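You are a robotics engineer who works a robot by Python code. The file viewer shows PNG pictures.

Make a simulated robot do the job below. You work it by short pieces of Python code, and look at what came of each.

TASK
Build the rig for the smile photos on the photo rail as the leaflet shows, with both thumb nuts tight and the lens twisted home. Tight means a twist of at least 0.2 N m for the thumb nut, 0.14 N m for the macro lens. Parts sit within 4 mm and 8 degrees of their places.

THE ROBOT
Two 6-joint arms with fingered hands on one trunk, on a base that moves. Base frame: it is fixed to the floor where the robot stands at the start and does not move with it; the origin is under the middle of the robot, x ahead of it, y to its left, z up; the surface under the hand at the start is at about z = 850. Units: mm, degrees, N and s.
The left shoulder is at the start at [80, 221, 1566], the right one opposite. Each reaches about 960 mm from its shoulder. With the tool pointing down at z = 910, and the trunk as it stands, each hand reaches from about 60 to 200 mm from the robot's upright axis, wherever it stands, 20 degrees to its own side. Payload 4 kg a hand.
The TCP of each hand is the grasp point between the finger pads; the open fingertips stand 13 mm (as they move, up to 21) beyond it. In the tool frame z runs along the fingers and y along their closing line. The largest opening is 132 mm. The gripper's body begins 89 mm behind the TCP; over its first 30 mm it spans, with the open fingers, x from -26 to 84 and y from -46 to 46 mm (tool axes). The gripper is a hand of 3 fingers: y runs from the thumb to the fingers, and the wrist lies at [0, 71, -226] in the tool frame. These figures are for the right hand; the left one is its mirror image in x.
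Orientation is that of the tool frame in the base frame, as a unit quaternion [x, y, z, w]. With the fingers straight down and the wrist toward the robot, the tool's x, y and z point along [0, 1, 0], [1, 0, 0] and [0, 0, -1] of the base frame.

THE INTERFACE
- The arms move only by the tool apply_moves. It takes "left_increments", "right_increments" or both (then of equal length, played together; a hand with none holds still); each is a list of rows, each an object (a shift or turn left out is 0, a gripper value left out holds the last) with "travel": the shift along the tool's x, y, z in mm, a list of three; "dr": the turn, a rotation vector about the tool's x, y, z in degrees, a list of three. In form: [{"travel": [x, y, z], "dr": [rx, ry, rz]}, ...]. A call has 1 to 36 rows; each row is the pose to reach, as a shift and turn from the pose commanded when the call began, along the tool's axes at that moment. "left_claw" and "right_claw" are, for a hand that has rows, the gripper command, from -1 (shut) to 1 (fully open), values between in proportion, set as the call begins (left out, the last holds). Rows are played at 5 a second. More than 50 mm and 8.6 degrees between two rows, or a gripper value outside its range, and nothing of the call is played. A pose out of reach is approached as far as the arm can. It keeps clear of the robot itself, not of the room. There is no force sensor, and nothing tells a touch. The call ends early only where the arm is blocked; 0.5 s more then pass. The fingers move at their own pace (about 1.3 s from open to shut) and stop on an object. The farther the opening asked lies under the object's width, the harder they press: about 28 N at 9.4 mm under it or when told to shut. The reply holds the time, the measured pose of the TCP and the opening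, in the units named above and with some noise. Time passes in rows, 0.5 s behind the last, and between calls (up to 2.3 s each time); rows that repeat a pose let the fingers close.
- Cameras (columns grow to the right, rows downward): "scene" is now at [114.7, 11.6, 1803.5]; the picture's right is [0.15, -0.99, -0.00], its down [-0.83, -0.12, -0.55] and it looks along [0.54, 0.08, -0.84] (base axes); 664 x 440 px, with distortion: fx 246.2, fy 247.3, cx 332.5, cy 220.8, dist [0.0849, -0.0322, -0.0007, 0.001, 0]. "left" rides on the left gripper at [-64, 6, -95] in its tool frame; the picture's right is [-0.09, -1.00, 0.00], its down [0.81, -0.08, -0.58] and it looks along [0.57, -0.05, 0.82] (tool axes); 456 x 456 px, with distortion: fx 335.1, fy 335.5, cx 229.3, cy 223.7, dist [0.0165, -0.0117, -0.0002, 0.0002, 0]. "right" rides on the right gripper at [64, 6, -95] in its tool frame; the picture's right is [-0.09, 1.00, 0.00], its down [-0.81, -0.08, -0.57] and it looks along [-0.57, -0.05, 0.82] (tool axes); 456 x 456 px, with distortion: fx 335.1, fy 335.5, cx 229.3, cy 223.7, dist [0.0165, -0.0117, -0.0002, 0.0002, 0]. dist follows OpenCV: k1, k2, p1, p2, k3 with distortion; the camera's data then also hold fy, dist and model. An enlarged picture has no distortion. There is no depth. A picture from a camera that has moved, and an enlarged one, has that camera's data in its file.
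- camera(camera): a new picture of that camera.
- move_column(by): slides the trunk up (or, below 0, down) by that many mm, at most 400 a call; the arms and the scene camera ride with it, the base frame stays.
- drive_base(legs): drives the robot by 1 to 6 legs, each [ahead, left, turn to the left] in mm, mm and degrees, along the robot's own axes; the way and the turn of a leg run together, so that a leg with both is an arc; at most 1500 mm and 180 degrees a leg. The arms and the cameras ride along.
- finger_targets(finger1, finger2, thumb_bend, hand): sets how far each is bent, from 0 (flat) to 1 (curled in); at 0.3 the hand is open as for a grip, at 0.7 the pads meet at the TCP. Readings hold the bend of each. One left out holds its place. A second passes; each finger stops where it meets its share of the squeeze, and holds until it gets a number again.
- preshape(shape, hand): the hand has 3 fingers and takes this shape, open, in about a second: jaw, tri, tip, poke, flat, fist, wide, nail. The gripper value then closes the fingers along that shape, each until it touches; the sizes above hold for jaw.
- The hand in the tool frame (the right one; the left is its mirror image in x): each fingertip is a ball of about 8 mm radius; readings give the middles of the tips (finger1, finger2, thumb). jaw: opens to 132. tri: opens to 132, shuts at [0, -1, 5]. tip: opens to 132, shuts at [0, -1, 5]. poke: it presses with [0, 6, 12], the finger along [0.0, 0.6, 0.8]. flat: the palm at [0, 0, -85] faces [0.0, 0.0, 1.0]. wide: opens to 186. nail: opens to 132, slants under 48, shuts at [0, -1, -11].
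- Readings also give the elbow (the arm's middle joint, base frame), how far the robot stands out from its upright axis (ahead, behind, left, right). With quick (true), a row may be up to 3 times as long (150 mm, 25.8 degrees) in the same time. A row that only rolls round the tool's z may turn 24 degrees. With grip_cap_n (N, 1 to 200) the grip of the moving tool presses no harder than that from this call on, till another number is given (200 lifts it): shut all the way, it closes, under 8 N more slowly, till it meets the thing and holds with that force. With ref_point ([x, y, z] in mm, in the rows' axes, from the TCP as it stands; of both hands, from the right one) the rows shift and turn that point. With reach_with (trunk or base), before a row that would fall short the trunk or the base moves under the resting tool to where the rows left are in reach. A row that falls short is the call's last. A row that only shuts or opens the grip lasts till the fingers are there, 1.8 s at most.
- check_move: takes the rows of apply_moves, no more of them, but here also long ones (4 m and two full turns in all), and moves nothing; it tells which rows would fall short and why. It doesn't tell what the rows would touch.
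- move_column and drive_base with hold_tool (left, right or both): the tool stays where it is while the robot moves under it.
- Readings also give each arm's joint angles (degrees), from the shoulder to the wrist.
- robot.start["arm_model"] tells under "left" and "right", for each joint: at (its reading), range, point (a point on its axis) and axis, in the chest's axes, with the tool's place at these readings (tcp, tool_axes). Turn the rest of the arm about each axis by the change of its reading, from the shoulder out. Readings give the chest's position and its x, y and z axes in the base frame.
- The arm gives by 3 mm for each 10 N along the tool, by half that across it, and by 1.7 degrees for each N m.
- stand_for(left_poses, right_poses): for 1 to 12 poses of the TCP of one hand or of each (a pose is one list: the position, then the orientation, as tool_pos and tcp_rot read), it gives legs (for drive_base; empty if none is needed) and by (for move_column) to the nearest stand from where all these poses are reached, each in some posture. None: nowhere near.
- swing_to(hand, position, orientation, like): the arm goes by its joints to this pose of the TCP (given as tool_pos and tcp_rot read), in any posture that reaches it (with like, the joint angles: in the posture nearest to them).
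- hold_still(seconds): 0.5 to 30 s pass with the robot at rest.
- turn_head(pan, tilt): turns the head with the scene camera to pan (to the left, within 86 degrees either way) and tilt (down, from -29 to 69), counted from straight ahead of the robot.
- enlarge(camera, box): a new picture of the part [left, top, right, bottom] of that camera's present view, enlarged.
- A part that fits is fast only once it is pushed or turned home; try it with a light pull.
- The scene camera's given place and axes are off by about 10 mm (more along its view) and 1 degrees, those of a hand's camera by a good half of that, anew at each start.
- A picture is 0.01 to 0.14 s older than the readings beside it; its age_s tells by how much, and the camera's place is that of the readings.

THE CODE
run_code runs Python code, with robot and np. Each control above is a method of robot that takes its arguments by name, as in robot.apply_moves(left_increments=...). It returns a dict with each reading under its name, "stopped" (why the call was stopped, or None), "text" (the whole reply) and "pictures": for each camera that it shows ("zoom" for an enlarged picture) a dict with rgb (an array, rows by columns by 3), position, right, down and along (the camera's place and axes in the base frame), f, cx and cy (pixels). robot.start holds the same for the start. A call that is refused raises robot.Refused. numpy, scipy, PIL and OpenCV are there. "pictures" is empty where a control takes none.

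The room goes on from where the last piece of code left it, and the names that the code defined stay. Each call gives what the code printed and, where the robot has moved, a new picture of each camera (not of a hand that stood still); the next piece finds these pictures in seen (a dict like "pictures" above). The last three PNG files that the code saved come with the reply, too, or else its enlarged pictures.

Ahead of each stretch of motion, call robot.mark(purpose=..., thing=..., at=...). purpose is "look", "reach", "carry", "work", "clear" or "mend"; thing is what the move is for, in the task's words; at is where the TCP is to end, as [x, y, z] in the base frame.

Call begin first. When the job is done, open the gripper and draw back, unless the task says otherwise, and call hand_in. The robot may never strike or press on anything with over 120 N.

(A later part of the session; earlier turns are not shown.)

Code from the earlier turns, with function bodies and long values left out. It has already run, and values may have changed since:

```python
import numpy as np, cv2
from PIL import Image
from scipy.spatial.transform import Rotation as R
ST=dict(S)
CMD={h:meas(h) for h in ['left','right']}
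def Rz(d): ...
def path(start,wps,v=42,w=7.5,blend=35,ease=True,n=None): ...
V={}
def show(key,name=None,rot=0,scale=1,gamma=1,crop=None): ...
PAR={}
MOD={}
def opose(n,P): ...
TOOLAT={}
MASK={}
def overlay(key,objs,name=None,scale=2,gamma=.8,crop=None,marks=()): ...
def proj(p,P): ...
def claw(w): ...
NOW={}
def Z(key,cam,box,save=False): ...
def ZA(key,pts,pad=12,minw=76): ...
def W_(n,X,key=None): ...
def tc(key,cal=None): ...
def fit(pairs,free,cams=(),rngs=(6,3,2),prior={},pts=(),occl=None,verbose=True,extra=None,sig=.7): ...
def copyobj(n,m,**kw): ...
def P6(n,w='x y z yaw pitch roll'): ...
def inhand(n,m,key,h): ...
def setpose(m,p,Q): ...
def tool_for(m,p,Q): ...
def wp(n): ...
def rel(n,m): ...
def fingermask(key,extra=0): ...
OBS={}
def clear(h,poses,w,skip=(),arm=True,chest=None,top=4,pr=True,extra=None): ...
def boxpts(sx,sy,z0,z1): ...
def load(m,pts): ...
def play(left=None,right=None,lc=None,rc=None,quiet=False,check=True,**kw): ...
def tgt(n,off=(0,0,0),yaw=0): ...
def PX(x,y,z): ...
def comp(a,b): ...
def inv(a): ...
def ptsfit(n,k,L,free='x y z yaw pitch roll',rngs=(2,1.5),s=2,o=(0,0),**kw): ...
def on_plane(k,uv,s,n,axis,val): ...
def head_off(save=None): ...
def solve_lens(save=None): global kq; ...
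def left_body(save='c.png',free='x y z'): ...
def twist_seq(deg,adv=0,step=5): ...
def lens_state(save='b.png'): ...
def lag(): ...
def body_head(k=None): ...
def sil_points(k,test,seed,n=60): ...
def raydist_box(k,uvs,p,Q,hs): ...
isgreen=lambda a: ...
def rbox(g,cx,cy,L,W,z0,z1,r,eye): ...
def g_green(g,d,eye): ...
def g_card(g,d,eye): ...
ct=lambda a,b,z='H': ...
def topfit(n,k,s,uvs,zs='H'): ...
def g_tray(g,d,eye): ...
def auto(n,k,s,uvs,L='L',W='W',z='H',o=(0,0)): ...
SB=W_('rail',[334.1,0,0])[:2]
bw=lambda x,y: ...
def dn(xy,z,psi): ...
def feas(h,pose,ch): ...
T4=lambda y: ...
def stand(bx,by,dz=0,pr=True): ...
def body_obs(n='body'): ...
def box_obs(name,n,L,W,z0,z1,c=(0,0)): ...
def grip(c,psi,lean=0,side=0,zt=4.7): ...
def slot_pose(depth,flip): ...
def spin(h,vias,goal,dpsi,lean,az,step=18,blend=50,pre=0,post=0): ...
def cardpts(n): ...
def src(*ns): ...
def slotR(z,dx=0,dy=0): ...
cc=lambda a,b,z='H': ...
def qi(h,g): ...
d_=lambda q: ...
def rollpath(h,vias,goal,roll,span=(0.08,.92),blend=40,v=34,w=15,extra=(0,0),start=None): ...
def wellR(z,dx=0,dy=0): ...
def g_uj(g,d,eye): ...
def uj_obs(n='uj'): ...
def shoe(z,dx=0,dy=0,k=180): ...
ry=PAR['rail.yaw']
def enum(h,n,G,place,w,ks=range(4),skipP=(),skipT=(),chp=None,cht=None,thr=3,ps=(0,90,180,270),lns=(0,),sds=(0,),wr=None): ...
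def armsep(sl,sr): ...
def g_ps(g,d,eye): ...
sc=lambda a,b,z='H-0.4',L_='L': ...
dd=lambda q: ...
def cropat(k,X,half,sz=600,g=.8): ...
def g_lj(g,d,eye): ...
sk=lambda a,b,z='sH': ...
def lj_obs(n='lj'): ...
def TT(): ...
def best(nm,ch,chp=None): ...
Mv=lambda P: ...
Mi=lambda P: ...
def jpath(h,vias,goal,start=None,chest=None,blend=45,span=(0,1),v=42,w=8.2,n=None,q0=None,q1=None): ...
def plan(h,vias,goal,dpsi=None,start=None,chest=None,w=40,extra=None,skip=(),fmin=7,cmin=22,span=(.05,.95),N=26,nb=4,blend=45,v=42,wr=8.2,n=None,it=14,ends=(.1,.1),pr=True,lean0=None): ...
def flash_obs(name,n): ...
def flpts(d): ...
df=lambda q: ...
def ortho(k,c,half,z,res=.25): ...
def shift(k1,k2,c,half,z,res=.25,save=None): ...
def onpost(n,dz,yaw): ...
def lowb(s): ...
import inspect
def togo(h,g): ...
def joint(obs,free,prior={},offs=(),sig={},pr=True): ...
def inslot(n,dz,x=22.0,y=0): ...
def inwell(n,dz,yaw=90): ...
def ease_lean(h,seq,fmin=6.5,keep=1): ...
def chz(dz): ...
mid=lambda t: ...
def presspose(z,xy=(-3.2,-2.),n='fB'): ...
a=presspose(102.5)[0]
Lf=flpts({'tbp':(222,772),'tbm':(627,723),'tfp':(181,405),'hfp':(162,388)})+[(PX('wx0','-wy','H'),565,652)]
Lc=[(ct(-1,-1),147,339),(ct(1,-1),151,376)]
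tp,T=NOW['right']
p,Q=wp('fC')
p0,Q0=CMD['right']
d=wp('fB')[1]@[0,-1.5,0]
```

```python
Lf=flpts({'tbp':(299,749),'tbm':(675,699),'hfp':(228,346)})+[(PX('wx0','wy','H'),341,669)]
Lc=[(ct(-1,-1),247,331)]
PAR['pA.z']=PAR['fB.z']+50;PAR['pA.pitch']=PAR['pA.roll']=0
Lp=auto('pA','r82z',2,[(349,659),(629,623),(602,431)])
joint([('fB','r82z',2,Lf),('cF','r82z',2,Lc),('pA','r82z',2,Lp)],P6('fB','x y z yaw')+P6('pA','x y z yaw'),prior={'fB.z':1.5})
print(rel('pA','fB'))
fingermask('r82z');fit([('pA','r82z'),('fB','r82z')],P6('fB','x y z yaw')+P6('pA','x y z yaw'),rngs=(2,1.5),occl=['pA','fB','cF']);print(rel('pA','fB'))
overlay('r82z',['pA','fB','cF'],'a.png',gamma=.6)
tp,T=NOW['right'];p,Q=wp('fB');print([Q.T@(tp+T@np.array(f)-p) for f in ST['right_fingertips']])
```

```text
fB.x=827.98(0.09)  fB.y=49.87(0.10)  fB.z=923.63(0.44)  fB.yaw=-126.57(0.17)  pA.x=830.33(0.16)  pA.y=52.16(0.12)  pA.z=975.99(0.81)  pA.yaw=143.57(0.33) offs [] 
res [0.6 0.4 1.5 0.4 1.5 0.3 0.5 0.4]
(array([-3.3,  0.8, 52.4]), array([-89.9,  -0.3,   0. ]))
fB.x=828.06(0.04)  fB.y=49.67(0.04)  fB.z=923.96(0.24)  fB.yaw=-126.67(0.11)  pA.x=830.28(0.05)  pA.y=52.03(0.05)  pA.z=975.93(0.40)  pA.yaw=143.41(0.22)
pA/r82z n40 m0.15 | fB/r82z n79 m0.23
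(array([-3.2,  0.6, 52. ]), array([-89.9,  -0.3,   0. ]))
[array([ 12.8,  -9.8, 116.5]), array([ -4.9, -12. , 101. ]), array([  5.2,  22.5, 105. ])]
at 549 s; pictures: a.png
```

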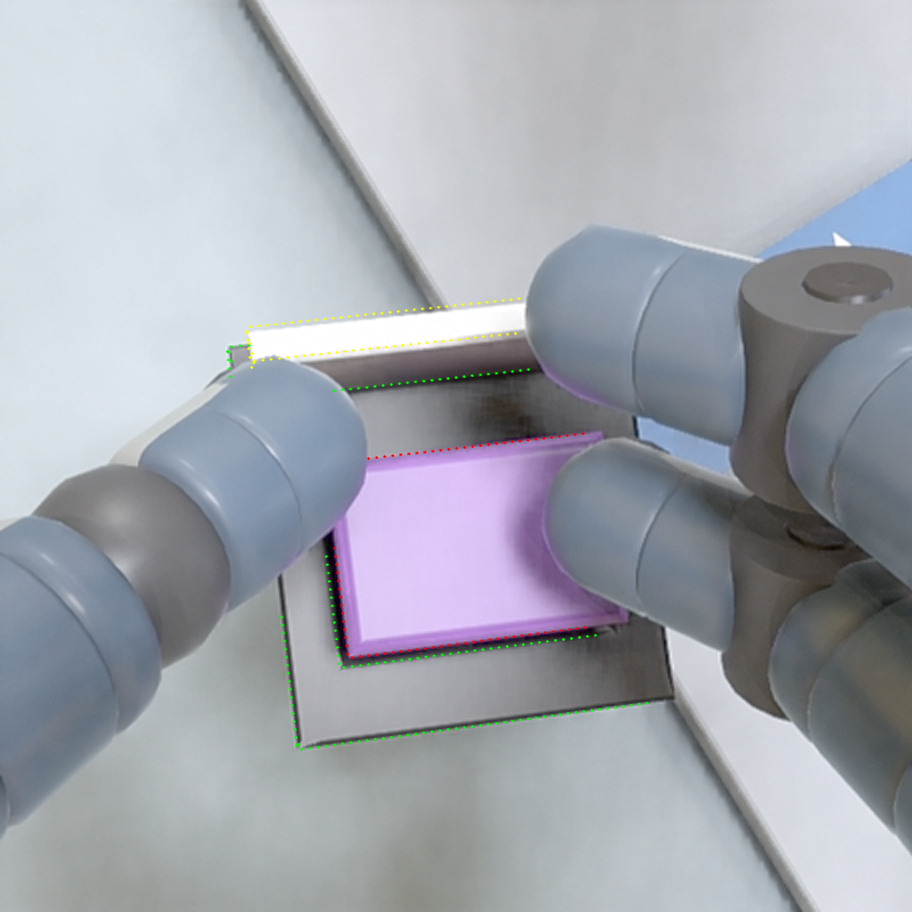

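```python
f2=np.array([-12,16.3,5.5]);tp,T=NOW['right'];p0,Q0=CMD['right']
pp=lambda z:presspose(z,(-2.6,0.3))
for z in (91,80): print(pp(z)[0]-p0,qi('right',pp(z)));clear('right',[pp(z)],16)
robot.mark(purpose='work',thing='purple battery',at=[float(v) for v in pp(80.5)[0]])
play(right=[((p0+pp(92)[0])/2,Q0)]+[pp(z) for z in (91,88.5,85.5,82.5,80.5)])
print(ST['right_fingertips'])
Z('r83z','right',[120,80,360,320]);overlay('r83z',['bF','fB','cF'],'a.png',gamma=.6);show('r83z','c.png',scale=2,gamma=.6)
```

```text
[ 7.8 -9.4 -1.9] ([-39.0, 35.0, 0.0, 48.0, -43.0, -103.0, -125.0], 11.9)
clear right [('cardF', (14.5, 't0', 0)), ('flashF', (23.6, 'f0', 0)), ('flashFh', (33.0, 'f0', 0)), ('postF', (76.0, 'f0', 0))]
[  7.9  -9.4 -12.9] ([-39.0, 36.0, 0.0, 44.0, -43.0, -101.0, -123.0], 13.8)
clear right [('cardF', (8.2, 't0', 0)), ('flashF', (12.6, 'f0', 0)), ('flashFh', (23.2, 'f0', 0)), ('postF', (65.0, 'f0', 0))]
right pos [ 840.1   35.7 1027.4] err [-1.2  0.7  5.5] rot err [0.06, 0.16, 0.15] w 15.9 t 550.3
[[11.9, 15.6, 5.0], [-12.4, 15.6, 5.2], [0.1, -17.5, 4.3]]
at 550 s; pictures: scene, right, a.png, c.png
```

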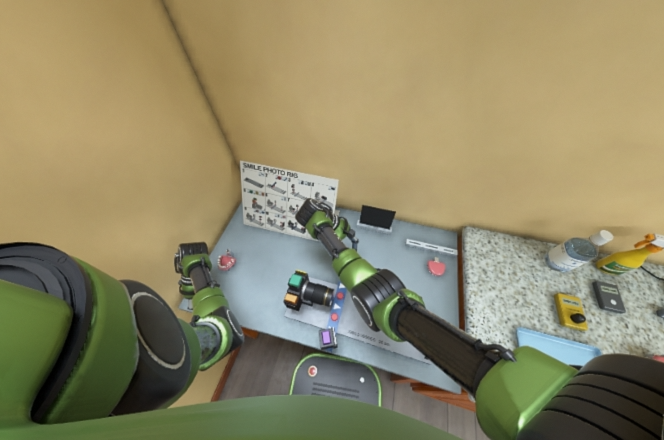

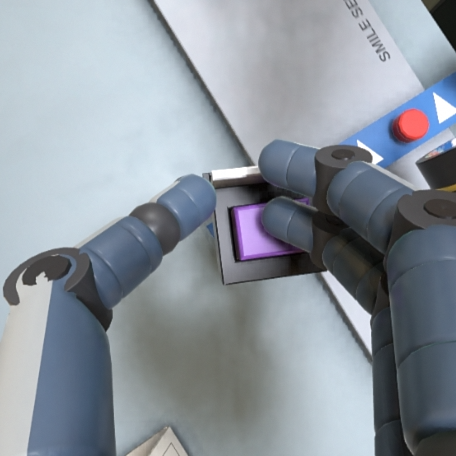

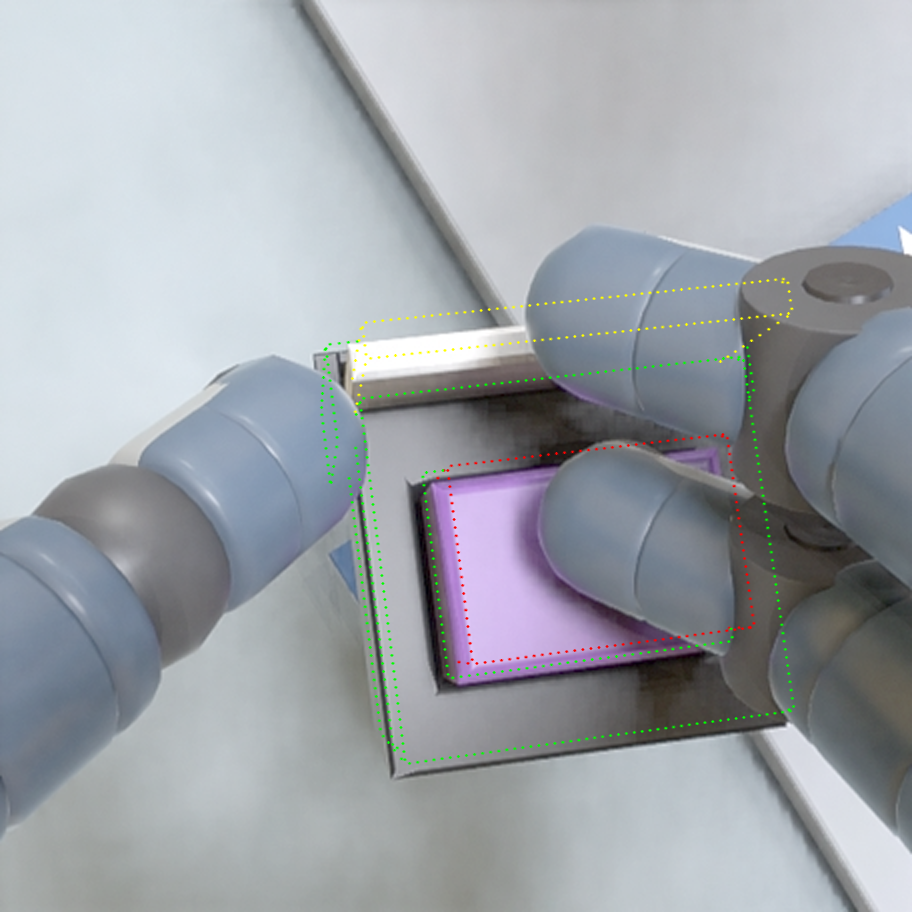

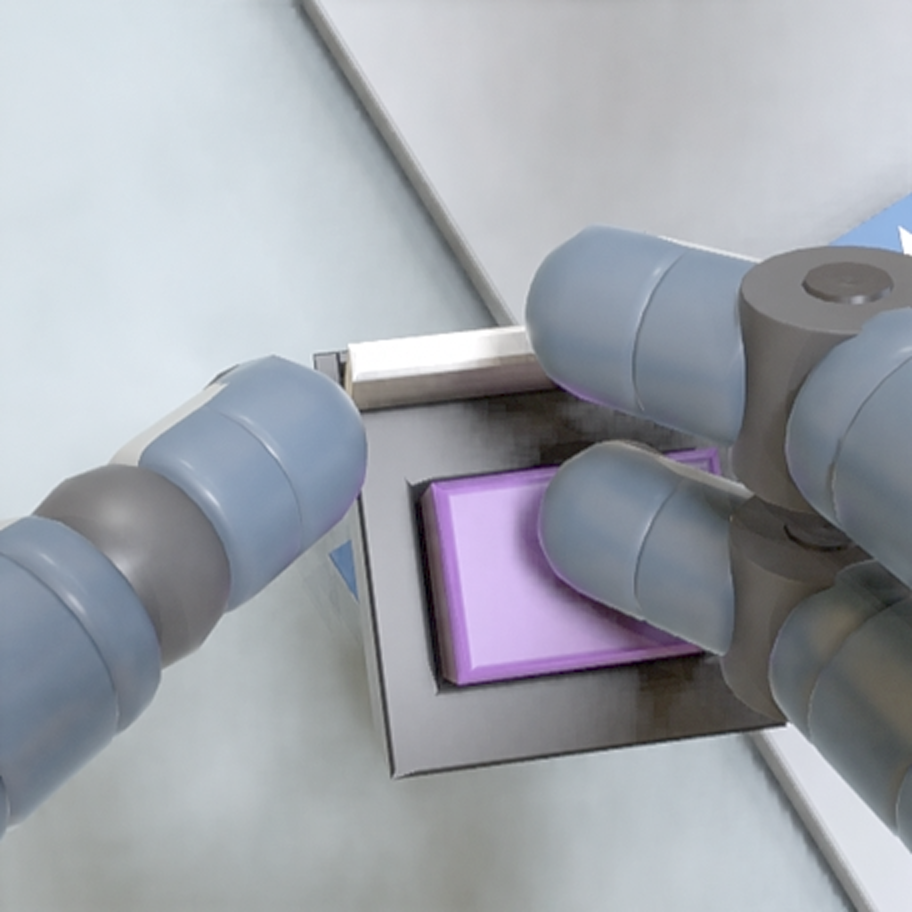

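```python
copyobj('fB','fC');copyobj('pA','pC')
Lf=flpts({'tbp':(393,779),'hfp':(313,353)})+[(PX('wx0','wy','H'),436,695),(PX('wx1','wy','H'),407,480)]
Lc=[(ct(-1,-1),349,344),(ct(1,-1),352,381)]
Lp=auto('pC','r83z',2,[(431,481),(456,685),(717,448)])
joint([('fC','r83z',2,Lf),('cC','r83z',2,Lc),('pC','r83z',2,Lp)],P6('fC','x y z yaw')+P6('pC','x y z yaw'),prior={'fC.z':1.5})
print(rel('pC','fC'))
tp,T=NOW['right'];p,Q=wp('fC');print([Q.T@(tp+T@np.array(f)-p) for f in ST['right_fingertips']])
# the near one, from the earlier picture
copyobj('flN','fD');copyobj('purL','pD');setpose('pD',*tgt('fD',(-2.9,0,48.5),90))
Lf=flpts({'tbp':(162,713),'tbm':(541,752)})+[(PX('wx0','-wy','H'),497,676)]
Lp=auto('pD','l74z',2,[(489,660)])
joint([('fD','l74z',2,Lf),('pD','l74z',2,Lp)],P6('fD','x y z yaw')+P6('pD','x y'),prior={'fD.z':1.5})
MASK['l74z']=[];fit([('pD','l74z')],P6('pD','x y z yaw'),rngs=(2,1.5));print(rel('pD','fD'))
overlay('l74z',['pD','fD'],'a.png',gamma=.6)
ZA('s83',np.array([W_('flN',[a,b,c]) for a in(-25,30) for b in (-30,30) for c in (40,100)]),pad=3,minw=30)
MOD['bN']['parent']='flN';MOD['cN']['parent']='flN';overlay('s83',['bN','flN','cN'],'b.png',scale=1.5)
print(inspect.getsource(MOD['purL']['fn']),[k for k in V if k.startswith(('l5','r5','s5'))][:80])
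```

```text
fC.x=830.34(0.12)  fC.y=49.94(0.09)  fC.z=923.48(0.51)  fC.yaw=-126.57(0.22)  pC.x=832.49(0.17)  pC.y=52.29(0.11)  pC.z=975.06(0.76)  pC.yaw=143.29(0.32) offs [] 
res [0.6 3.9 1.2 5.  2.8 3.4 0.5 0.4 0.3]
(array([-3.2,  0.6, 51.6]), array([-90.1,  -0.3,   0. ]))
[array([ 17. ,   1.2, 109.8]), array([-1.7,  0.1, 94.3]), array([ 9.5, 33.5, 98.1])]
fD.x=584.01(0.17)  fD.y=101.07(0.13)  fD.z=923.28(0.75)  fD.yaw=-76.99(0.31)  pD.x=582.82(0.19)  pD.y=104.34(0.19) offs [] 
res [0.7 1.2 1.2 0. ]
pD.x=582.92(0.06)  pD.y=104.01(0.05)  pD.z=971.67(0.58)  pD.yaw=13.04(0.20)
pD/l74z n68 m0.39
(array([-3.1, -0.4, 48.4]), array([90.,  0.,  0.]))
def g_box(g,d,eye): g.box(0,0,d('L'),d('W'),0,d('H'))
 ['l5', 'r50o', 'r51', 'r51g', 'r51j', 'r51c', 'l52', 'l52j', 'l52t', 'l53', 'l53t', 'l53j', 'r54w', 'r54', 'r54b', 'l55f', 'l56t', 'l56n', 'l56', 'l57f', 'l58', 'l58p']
at 550 s; pictures: a.png, b.png
```

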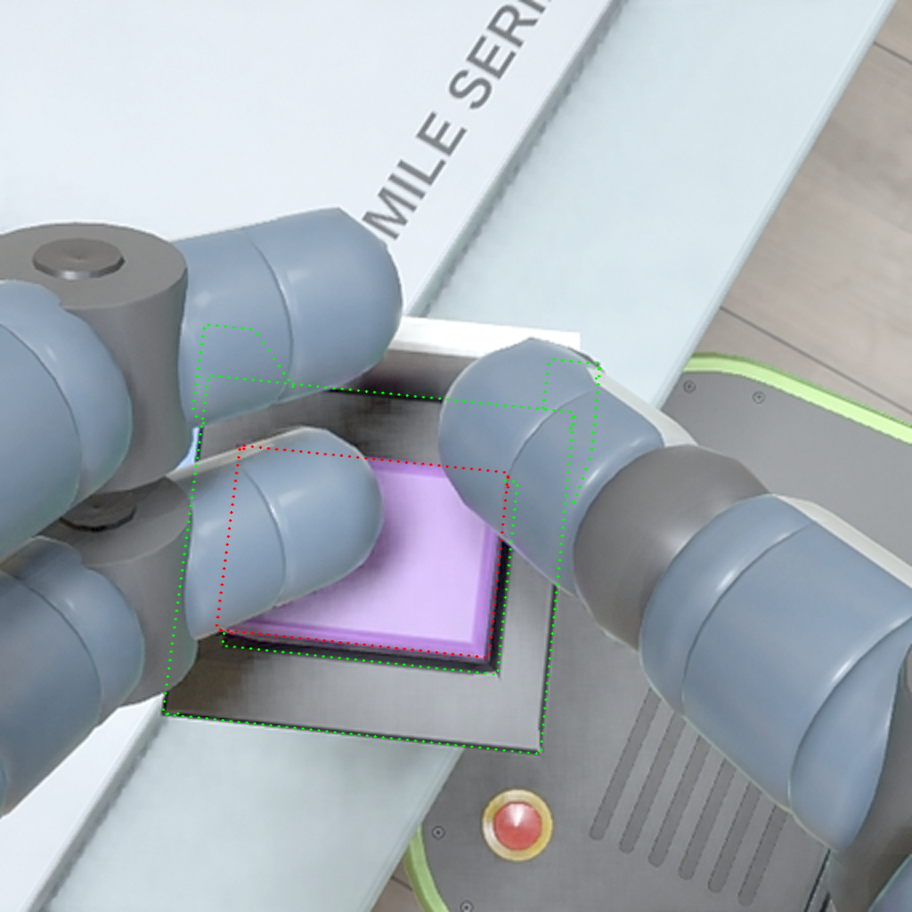

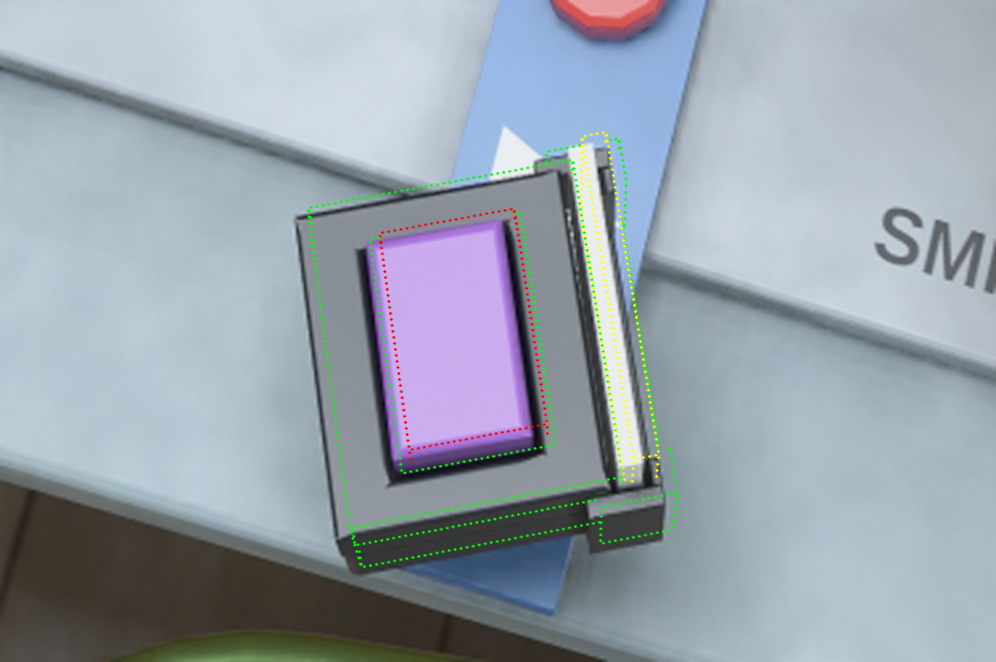

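```python
def purple_w(key,n,fl,xs):
    a=V[key]['rgb'].astype(float);pu=(a[...,0]+a[...,2])/2-a[...,1];c=tc(key);out=[]
    from scipy.ndimage import map_coordinates
    for y in xs:
        t=np.linspace(-20,14,681);P=np.array([W_(fl,[x,y,82.]) for x in t]);uv=proj(c,P);v=map_coordinates(pu,[uv[:,1],uv[:,0]],order=1)
        m=np.where(v>25)[0];out.append((y,round(t[m[0]],2),round(t[m[-1]],2),round(t[m[-1]]-t[m[0]],2)))
    return out
print('near',purple_w('l74z',0,'fD',[-6,-8,-10,-4]))
print('far',purple_w('r82z',0,'fB',[12,9,6,3]))
for k,f in (('l74z','fD'),('r82z','fB')): print(wp(f)[1].T@(tc(k)['position']-wp(f)[0]))
a=np.hstack([show('l74z',None,0,5,.6,crop=(170,215,290,385)),show('r82z',None,0,5,.6,crop=(135,215,255,385))]);Image.fromarray(a).save('a.png')
```

```text
near [(-6, np.float64(-14.25), np.float64(8.05), np.float64(22.3)), (-8, np.float64(-14.25), np.float64(8.05), np.float64(22.3)), (-10, np.float64(-14.3), np.float64(5.95), np.float64(20.25)), (-4, np.float64(-14.25), np.float64(8.05), np.float64(22.3))]
far [(12, np.float64(-14.35), np.float64(7.65), np.float64(22.0)), (9, np.float64(-14.35), np.float64(8.25), np.float64(22.6)), (6, np.float64(-14.4), np.float64(8.3), np.float64(22.7)), (3, np.float64(-14.35), np.float64(8.3), np.float64(22.65))]
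[-18.9 -18.6 230.8]
[-11.6  20.4 228.2]
at 550 s; pictures: a.png
```

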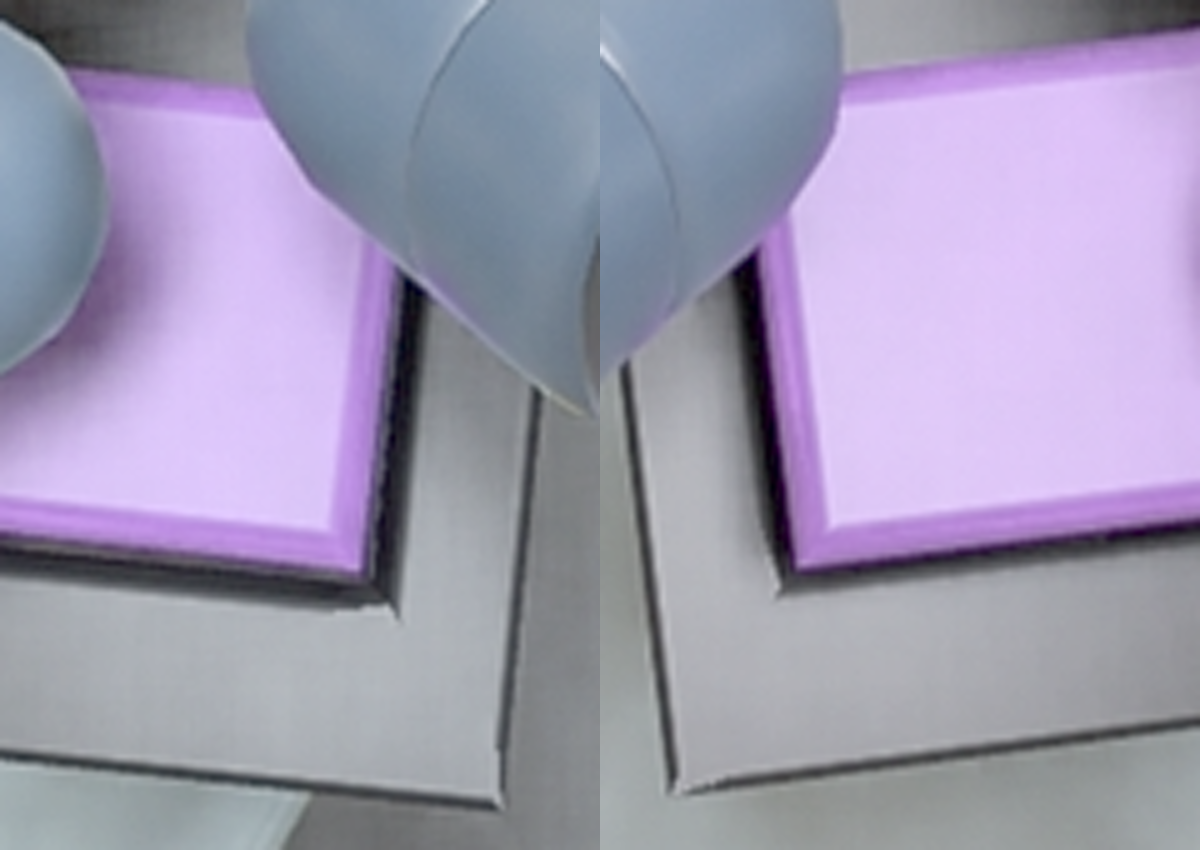

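```python
p0,Q0=CMD['right'];Qf=wp('fB')[1]
robot.mark(purpose='work',thing='purple battery',at=[float(v) for v in p0])
play(right=[(p0+Qf@np.array(d),Q0) for d in ([2,-1,0],[3.5,-3,0],[1.5,-4,0],[0,-2,0],[1.8,-1.5,0])])
print(ST['right_fingertips'])
Z('r84z','right',[120,80,360,320]);overlay('r84z',['pC','fC','cC'],'a.png',gamma=.6);show('r84z','c.png',scale=2,gamma=.6)
```

```text
right pos [ 837.8   34.9 1025. ] err [-1.3  0.4  3.1] rot err [0.16, 0.13, 0.14] w 15.6 t 551.8
[[11.9, 15.6, 5.0], [-12.4, 15.6, 5.2], [0.1, -17.5, 4.3]]
at 552 s; pictures: scene, a.png, c.png
```

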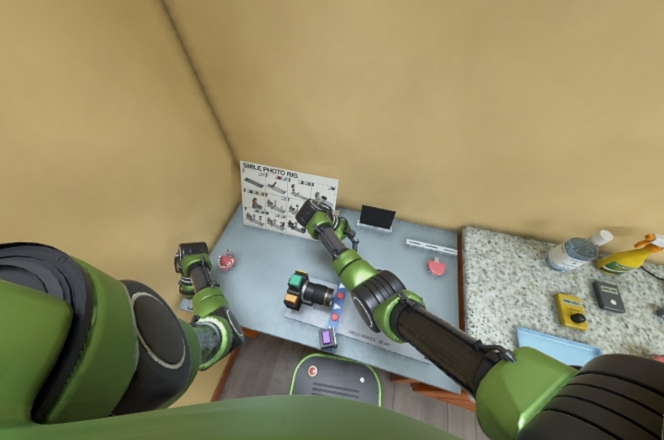

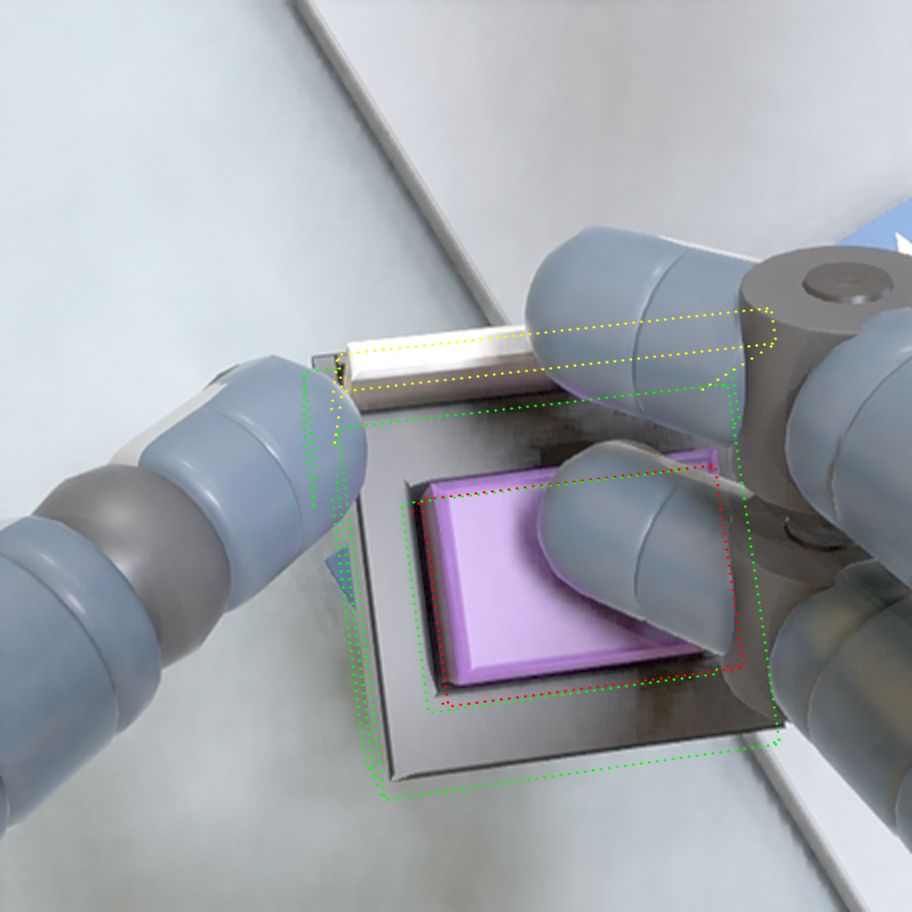

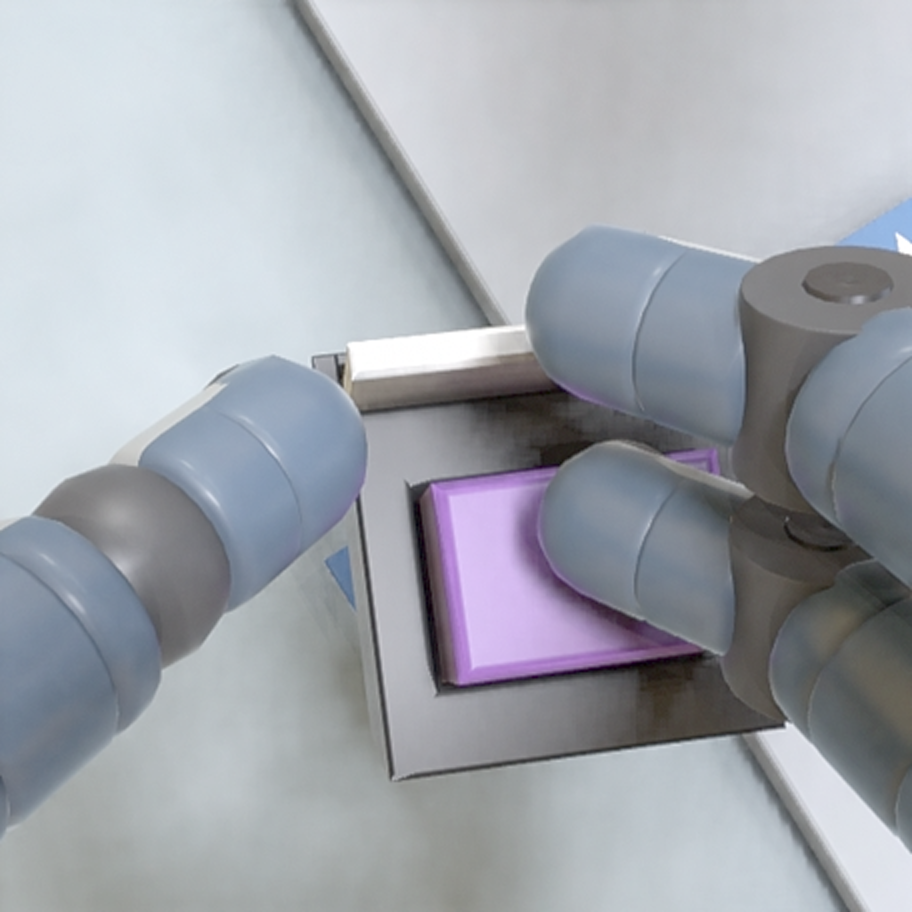

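```python
for k in ('x','y'): PAR['flF.'+k]=PAR['fB.'+k]
PAR['flF.yaw']=-127;flash_obs('flashF','flF');box_obs('cardF','flF',4,47.7,21,87,(22,0));box_obs('batF','flF',22,32,60,86,(-2.9,0))
print(SB,MOD['bd'],{k:round(float(v),1) for k,v in PAR.items() if k.startswith(MOD['bd']['type']+':')},{k:round(float(v),1) for k,v in PAR.items() if k.startswith(MOD['rail']['type']+':')})
pS=np.array(SB[:3]) if len(np.ravel(SB))>=3 and not isinstance(SB,tuple) else SB
print(pS)
for ps in (0,180):
  for ln in (-24,-12,0,12):
    for sd in (0,-15,15):
        G=grip([0,0,151],ps,ln,sd);gg=comp(wp('bd'),G);q=qi('right',gg)
        if q[1]<3: continue
        c=clear('right',[gg],24,skip=('backdrop',),pr=False)
        print(ps,ln,sd,q,'up',qi('right',(gg[0]+[0,0,35],gg[1]))[1],'clr',c,[(yw,[qi('right',comp((np.r_[np.ravel(SB)[:2],864+z],Rz(ry+yw)),G))[1] for z in (0,40)],qi('right',comp((np.r_[np.ravel(SB)[:2],864],Rz(ry+yw)),G))[0][-1]) for yw in (0,180)])
```

```text
[ 633.2 -247.6] {'type': 'bd', 'fn': <function g_card at 0x7f06d1414ea0>} {'bd:T': 3.4, 'bd:W': 139.4, 'bd:H': 162.0} {'rail:cx': 84.0, 'rail:L': 533.5, 'rail:W': 169.3, 'rail:sx': -125.6, 'rail:sL': 67.6, 'rail:sW': 47.8, 'rail:sH': 19.7, 'rail:mx': 260.9, 'rail:mW': 28.1, 'rail:mH': 21.2, 'rail:bx': 334.1, 'rail:bW': 12.1, 'rail:bL': 148.3, 'rail:bH': 23.0, 'rail:sy': 40.0, 'rail:sr': 3.0, 'rail:stH': 18.0}
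[ 633.2 -247.6]
180 -24 0 ([-4.0, 32.0, 0.0, 52.0, 17.0, -41.0, -169.0], 3.2) up 5.8 clr 37.3 [(0, [np.float64(16.7), 12.0], -65.0), (180, [-13.1, -18.1], 96.0)]
180 -12 0 ([-9.0, 34.0, 0.0, 52.0, -1.0, -44.0, -160.0], 12.0) up 11.8 clr 37.4 [(0, [np.float64(13.5), 13.3], -80.0), (180, [-7.4, -12.6], 87.0)]
180 -12 15 ([-10.0, 23.0, 0.0, 64.0, -9.0, -32.0, -155.0], 16.7) up 15.2 clr 51.8 [(0, [12.5, 8.8], -71.0), (180, [-14.2, -18.2], 84.0)]
180 0 0 ([-13.0, 37.0, 0.0, 47.0, -17.0, -47.0, -153.0], 19.1) up 16.6 clr 37.4 [(0, [np.float64(12.4), 8.3], -91.0), (180, [np.float64(-1.6), -5.8], 76.0)]
180 0 15 ([-15.0, 26.0, 0.0, 61.0, -30.0, -38.0, -143.0], 29.0) up 24.5 clr 52.1 [(0, [5.2, 1.5], -83.0), (180, [-9.5, -13.4], 73.0)]
180 12 0 ([-18.0, 42.0, 0.0, 36.0, -33.0, -48.0, -145.0], np.float64(24.3)) up 21.5 clr 37.5 [(0, [4.3, -0.8], -101.0), (180, [np.float64(-14.8), np.float64(-13.8)], 63.0)]
180 12 15 ([-20.0, 30.0, 0.0, 53.0, -47.0, -44.0, -134.0], 38.3) up 31.7 clr 51.9 [(0, [-1.5, -5.2], -94.0), (180, [np.float64(-8.3), -8.7], 61.0)]
at 552 s; pictures: none, as the robot has not moved
```

```python
L=auto('tA','l77z',2,[(92,183),(806,254),(679,701),(168,657)])+auto('tA','l77z',2,[(128,119),(790,191)],z='z0')
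ptsfit('tA','l77z',L,rngs=None,prior={'tA.z':1.5});inhand('tA','tH','l77z','left')
OBS.pop('tray',None)
TP=np.vstack([boxpts(56.5,56.5,17.8,28.8),boxpts(28.5,28.5,0,17.8)])
def onM(dz,n='pM',yaw=180): p,Q=wp(n);return np.r_[p[:2],p[2]+67.3+dz],Rz(ry+yaw)
gT=tool_for('tH',*onM(16));print(qi('left',gT),gT[0])
GB=grip([0,0,151],180,-6);gb=comp(wp('bd'),GB);preB=(gb[0]+[0,0,36],gb[1])
p0,Q0=CMD['right'];st=(p0+[0,0,16],Q0)
sR=plan('right',[st[0]+[15,-10,25],preB[0]+[-45,10,28]],preB,start=st,w=22,it=16)
pl,Ql=CMD['left'];stl=(pl+[0,0,14],Ql)
sL=plan('left',[stl[0]+[-10,-60,170],np.array([690,200,1110.]),np.array([670,-20,1085.]),gT[0]+[3,15,50]],gT,start=stl,w=52,extra=load('tH',TP),it=20,cmin=28)
SR=[(p0+[0,0,5],Q0),st]+sR;SL=[(pl+[0,0,4],Ql),stl]+sL
n=max(len(SL),len(SR));print(len(SL),len(SR),armsep(SL+[SL[-1]]*(n-len(SL)),SR+[SR[-1]]*(n-len(SR))))
print(np.array([p for p,Q in sL]).round())
```

```text
tA.x=722.35(0.27)  tA.y=596.59(0.32)  tA.z=852.10(0.30)  tA.yaw=-3.25(0.29)  tA.pitch=1.00(0.57)  tA.roll=0.46(0.42)

([-54.0, 15.0, 0.0, 75.0, 35.0, -69.0, 133.0], np.float64(14.5)) [ 650.7 -178.7  973.2]
right rows 9 min margin 11 at 0 max step 8 elbow 313 minJ4 53 end q [ -10.9   33.9    0.    57.9   -8.2  -51.9 -157.9]
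clear right [('backdrop', (18.3, 'f0', 7)), ('wallB', (37.9, 't1', 7)), ('batF', (38.1, 'f0', 0))]
left rows 25 min margin 2 at 1 max step 13 elbow 200 minJ4 74 end q [-54.4  15.4   0.   74.6  34.9 -68.4 132.7]
clear left [('postM', (16.0, 'load', 23)), ('orgW', (21.5, 'load', 9)), ('gW', (30.0, 'cam0', 6))]
27 11 [230, 230, 236, 253, 263, 273, 290, 306, 317, 312, 291, 271, 251, 231, 207, 175, 144, 115, 80, 46, 14, -17, -46, -69, -69, -43, -30]
[[ 722.  590.  912.]
 [ 721.  575.  943.]
 [ 730.  550.  926.]
 [ 737.  526.  926.]
 [ 738.  497.  943.]
 [ 735.  458.  955.]
 [ 728.  421.  969.]
 [ 718.  388.  989.]
 [ 706.  357. 1012.]
 [ 694.  326. 1035.]
 [ 681.  295. 1057.]
 [ 669.  262. 1077.]
 [ 659.  226. 1090.]
 [ 650.  187. 1093.]
 [ 644.  147. 1091.]
 [ 642.  107. 1087.]
 [ 642.   67. 1082.]
 [ 643.   27. 1075.]
 [ 645.  -12. 1064.]
 [ 648.  -50. 1052.]
 [ 651.  -88. 1040.]
 [ 654. -127. 1031.]
 [ 654. -163. 1014.]
 [ 652. -175.  987.]
 [ 651. -179.  973.]]
at 552 s; pictures: none, as the robot has not moved
```

```python
robot.mark(purpose='reach',thing='backdrop',at=[float(v) for v in preB[0]])
play(right=SR)
V['r85']=robot.camera(camera='right')['pictures']['right'];TOOLAT['r85']=dict(NOW)
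overlay('r85',['bd','bst'],'a.png',gamma=.7)
MOD['bF']['parent']='flF';MOD['cF']['parent']='flF'
ZA('s85',np.array([W_('flF',[a,b,c]) for a in(-25,30) for b in (-30,30) for c in (20,90)]),pad=3,minw=30)
overlay('s85',['bF','flF','cF'],'b.png',scale=1.5);show('s85','c.png',scale=1.5,gamma=.7)
```

```text
right pos [1075.3  -73.9 1045.9] err [0.1 1.6 0.9] rot err [-0.23, 0.15, 0.12] w 15.2 t 554.5
at 555 s; pictures: scene, right, a.png, b.png, c.png
```

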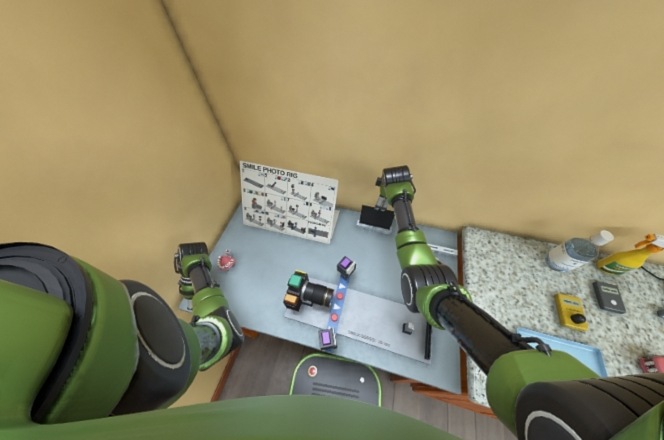

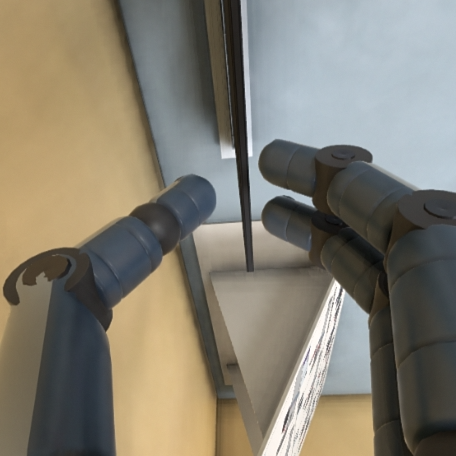

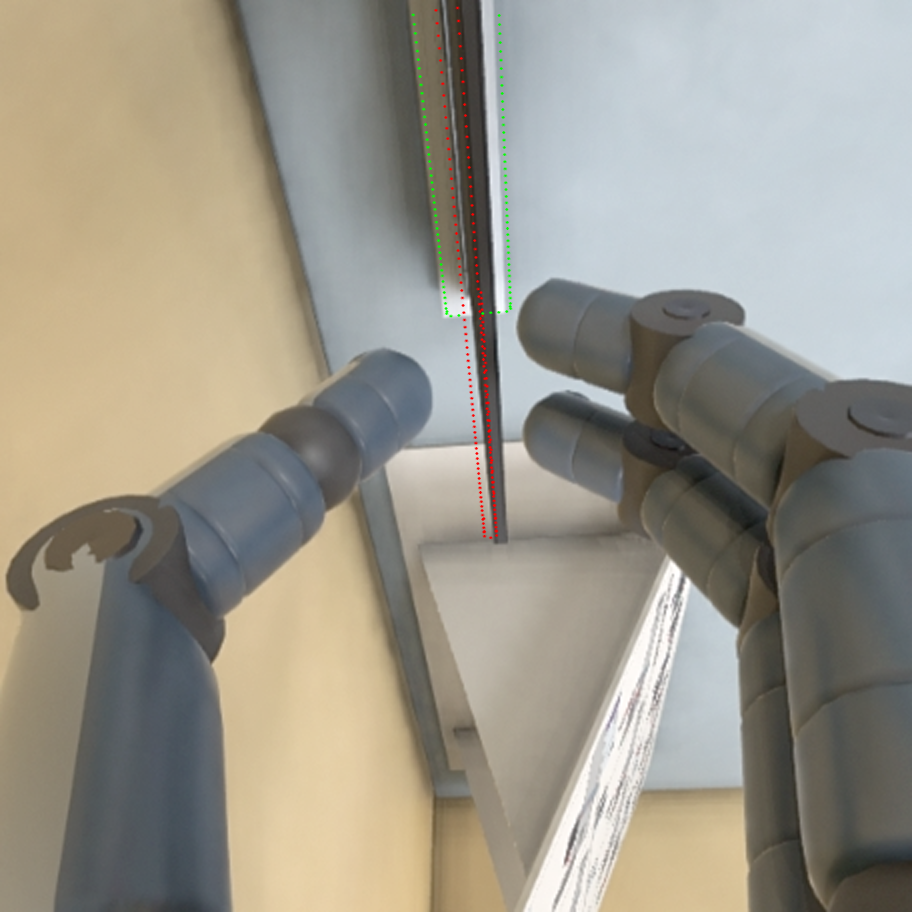

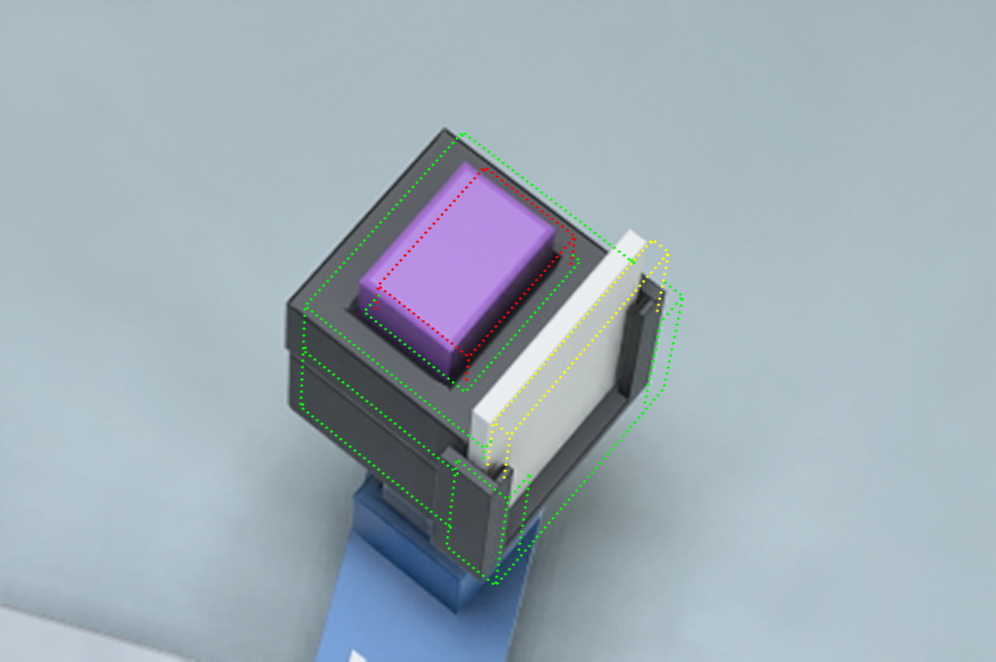

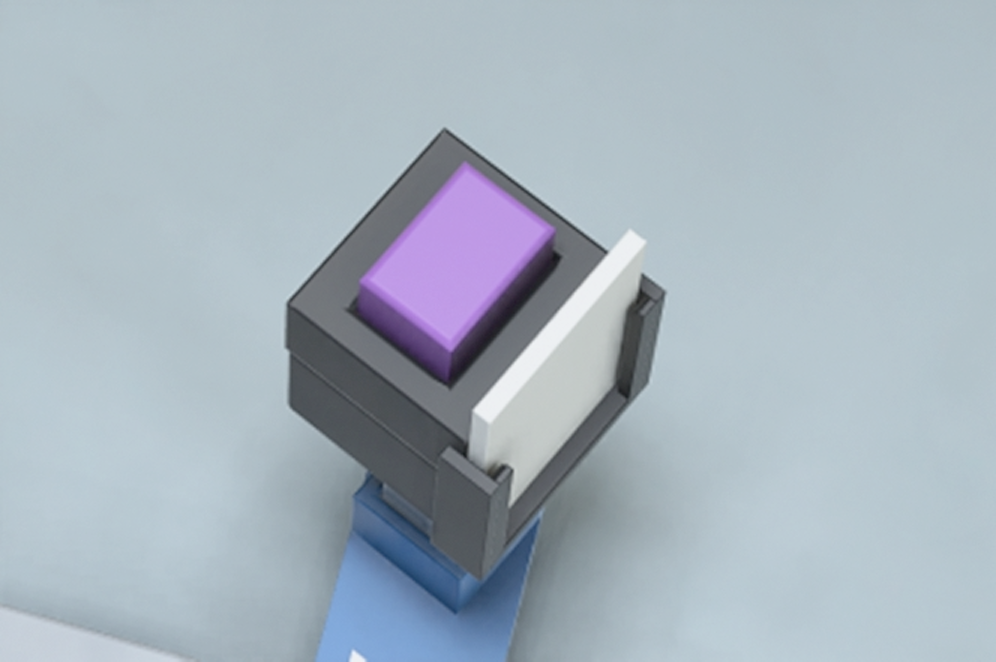

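```python
copyobj('flF','fC');copyobj('bF','bC',parent='fC');copyobj('cF','cC',parent='fC')
Lf=flpts({'tbm':(286,301),'tbp':(444,127),'hbm':(439,456),'hfm':(487,493),'hfp':(665,292),'bbm':(289,404),'smm':(285,347)})+[(PX('wx0','-wy','H'),345,308),(PX('wx1','-wy','H'),450,386),(PX('wx1','wy','H'),562,255)]
Lp=auto('bC','s85',1.5,[(360+18,281+6),(465+18,161+6),(556+18,232+6),(451+18,351+6)]);Lp=[(X,u-18,v-6) for X,u,v in Lp]
Lc=[(ct(1,1),472,411),(ct(-1,1),487,423),(ct(1,-1),631,229),(ct(-1,-1),647,241)]
joint([('fC','s85',1.5,Lf),('bC','s85',1.5,Lp),('cC','s85',1.5,Lc)],P6('fC','x y z yaw')+P6('bC','x y z')+P6('cC','x y z'),prior={'fC.z':2,'bC.x':(-3,.3),'bC.y':(0,.3),'cC.x':(22.1,.3),'cC.y':(0,.3)})
Z('r85z','right',[170,0,320,290][:2]+[320,150]);Z('r85y','right',[170,140,320,290])
a=np.vstack([np.ascontiguousarray(overlay('r85z',['bd','bst'],scale=1,gamma=.6)),np.ascontiguousarray(overlay('r85y',['bd','bst'],scale=1,gamma=.6))]);Image.fromarray(a).save('a.png')
print(wp('bst'),wp('bd'))
```

```text
fC.x=829.26(0.56)  fC.y=53.02(0.08)  fC.z=920.78(1.32)  fC.yaw=-126.89(0.12)  bC.x=-3.00(0.19)  bC.y=0.01(0.26)  bC.z=47.96(0.75)  cC.x=21.45(0.18)  cC.y=-0.35(0.26)  cC.z=22.88(0.77) offs [] 
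res [1.4 1.2 1.7 2.5 0.9 4.5 1.2 1.  2.5 0.9 0.6 1.2 0.9 0.8 0.1 1.7 0.5 0.5]
(array([1075.3,  -75. ,  850.3]), array([[ 1. ,  0.2,  0. ],
       [-0.2,  1. , -0. ],
       [-0. ,  0. ,  1. ]])) (array([1075.3,  -75. ,  853.3]), array([[ 1. ,  0.2,  0. ],
       [-0.2,  1. , -0. ],
       [-0. ,  0. ,  1. ]]))
at 555 s; pictures: a.png
```

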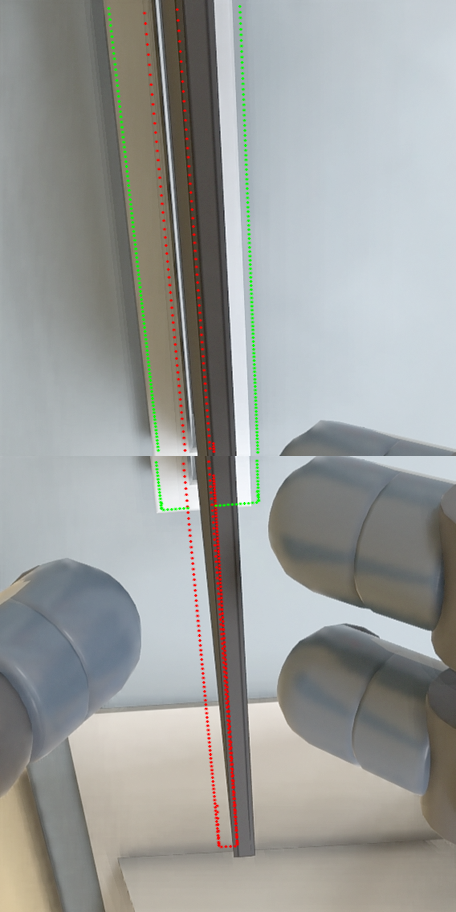

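```python
for k,uv in (('r85z',(184,1)),('r85z',(217,1)),('r85z',(212,454)),('r85z',(235,454)),('r85y',(234,401)),('r85y',(255,400))): print(on_plane(k,uv,1,'bd',2,162))
ZA('s85b',np.array([W_('bd',[0,b,c]) for b in (-80,80) for c in (0,165)]),pad=3,minw=30)
overlay('s85b',['bd','bst'],'b.png',scale=1.5)
```

```text
[ -2.5 -56.  162. ]
[ -5.8 -55.6 162. ]
[ -2.   -4.2 162. ]
[ -5.1  -3.9 162. ]
[ -1.   72.9 162. ]
[ -4.9  73.  162. ]
at 555 s; pictures: b.png
```

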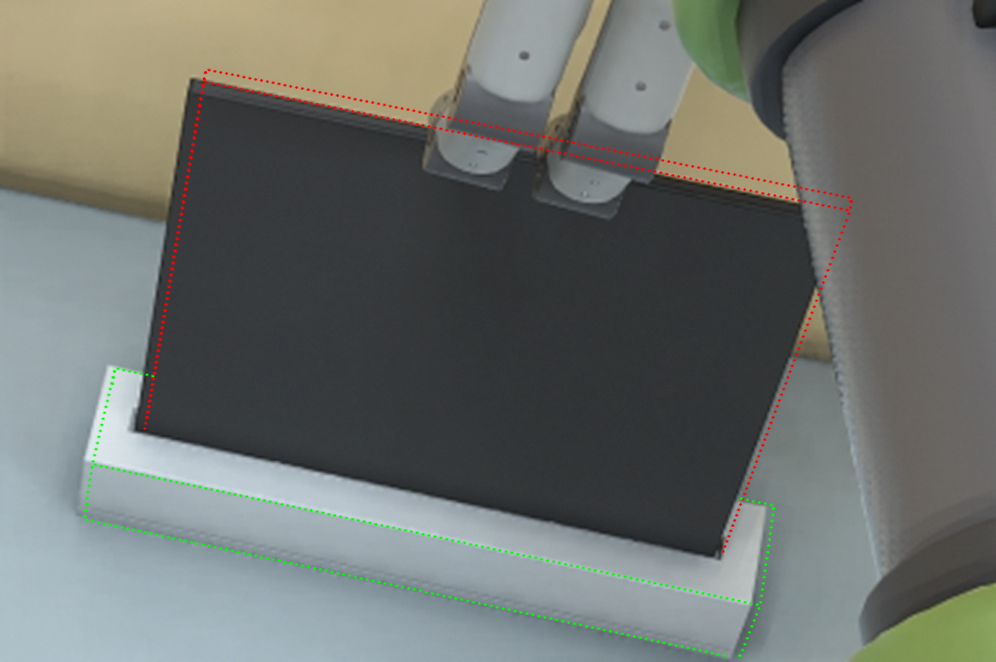

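```python
Gc=inv(opose('wH',PAR));print(R.from_matrix(grip([0,0,0],180,-24)[1].T@Gc[1]).as_rotvec(degrees=True))
sd=R.from_matrix(grip([0,0,0],180,-24)[1].T@Gc[1]).as_rotvec(degrees=True)[0]
PAR['bd.pitch']=-1.25;PAR['bd.yaw']-=.5;p,Q=wp('bd');setpose('bd',p+Q@[0,2,0],Q)
GB=grip([0,0,150],180,-6,sd*.85);gb=togo('right',comp(wp('bd'),GB));print(qi('right',gb));clear('right',[gb],15,skip=('backdrop',))
pS=np.r_[SB,wp('rail')[0][2]]
for z in (0,40): print(qi('right',comp((pS+[0,0,z],Rz(ry)),GB)))
print(wp('rail'))
```

```text
[-5.5  0.7 -0.3]
([-11.0, 37.0, 0.0, 47.0, -8.0, -47.0, -156.0], 15.6)
clear right [('wallB', (40.1, 't1', 0)), ('bstand', (117.3, 't0', 0)), ('table', (142.8, 't0', 0)), ('leaflet', (152.8, 'box0', 0))]
([6.0, -28.0, 0.0, 126.0, -36.0, -93.0, -89.0], np.float64(8.4))
([6.0, -27.0, 0.0, 133.0, -36.0, -99.0, -94.0], np.float64(8.5))
(array([705.8,  78.5, 862.9]), array([[-0.2,  1. ,  0. ],
       [-1. , -0.2, -0. ],
       [-0. ,  0. ,  1. ]]))
at 555 s; pictures: none, as the robot has not moved
```

```python
robot.mark(purpose='reach',thing='backdrop',at=[float(v) for v in gb[0]])
play(right=path(CMD['right'],[(gb[0]+[0,0,20],gb[1]),gb],v=10,w=3.5,blend=6),rc=claw(19))
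V['r86']=robot.camera(camera='right')['pictures']['right'];TOOLAT['r86']=dict(NOW)
overlay('r86',['bd','bst'],'a.png',gamma=.7)
```

```text
right pos [1072.6  -73.5 1006.7] err [ 0.   1.  -0.3] rot err [-0.36, -0.1, -0.21] w 18.3 t 556.1
at 556 s; pictures: scene, right, a.png
```

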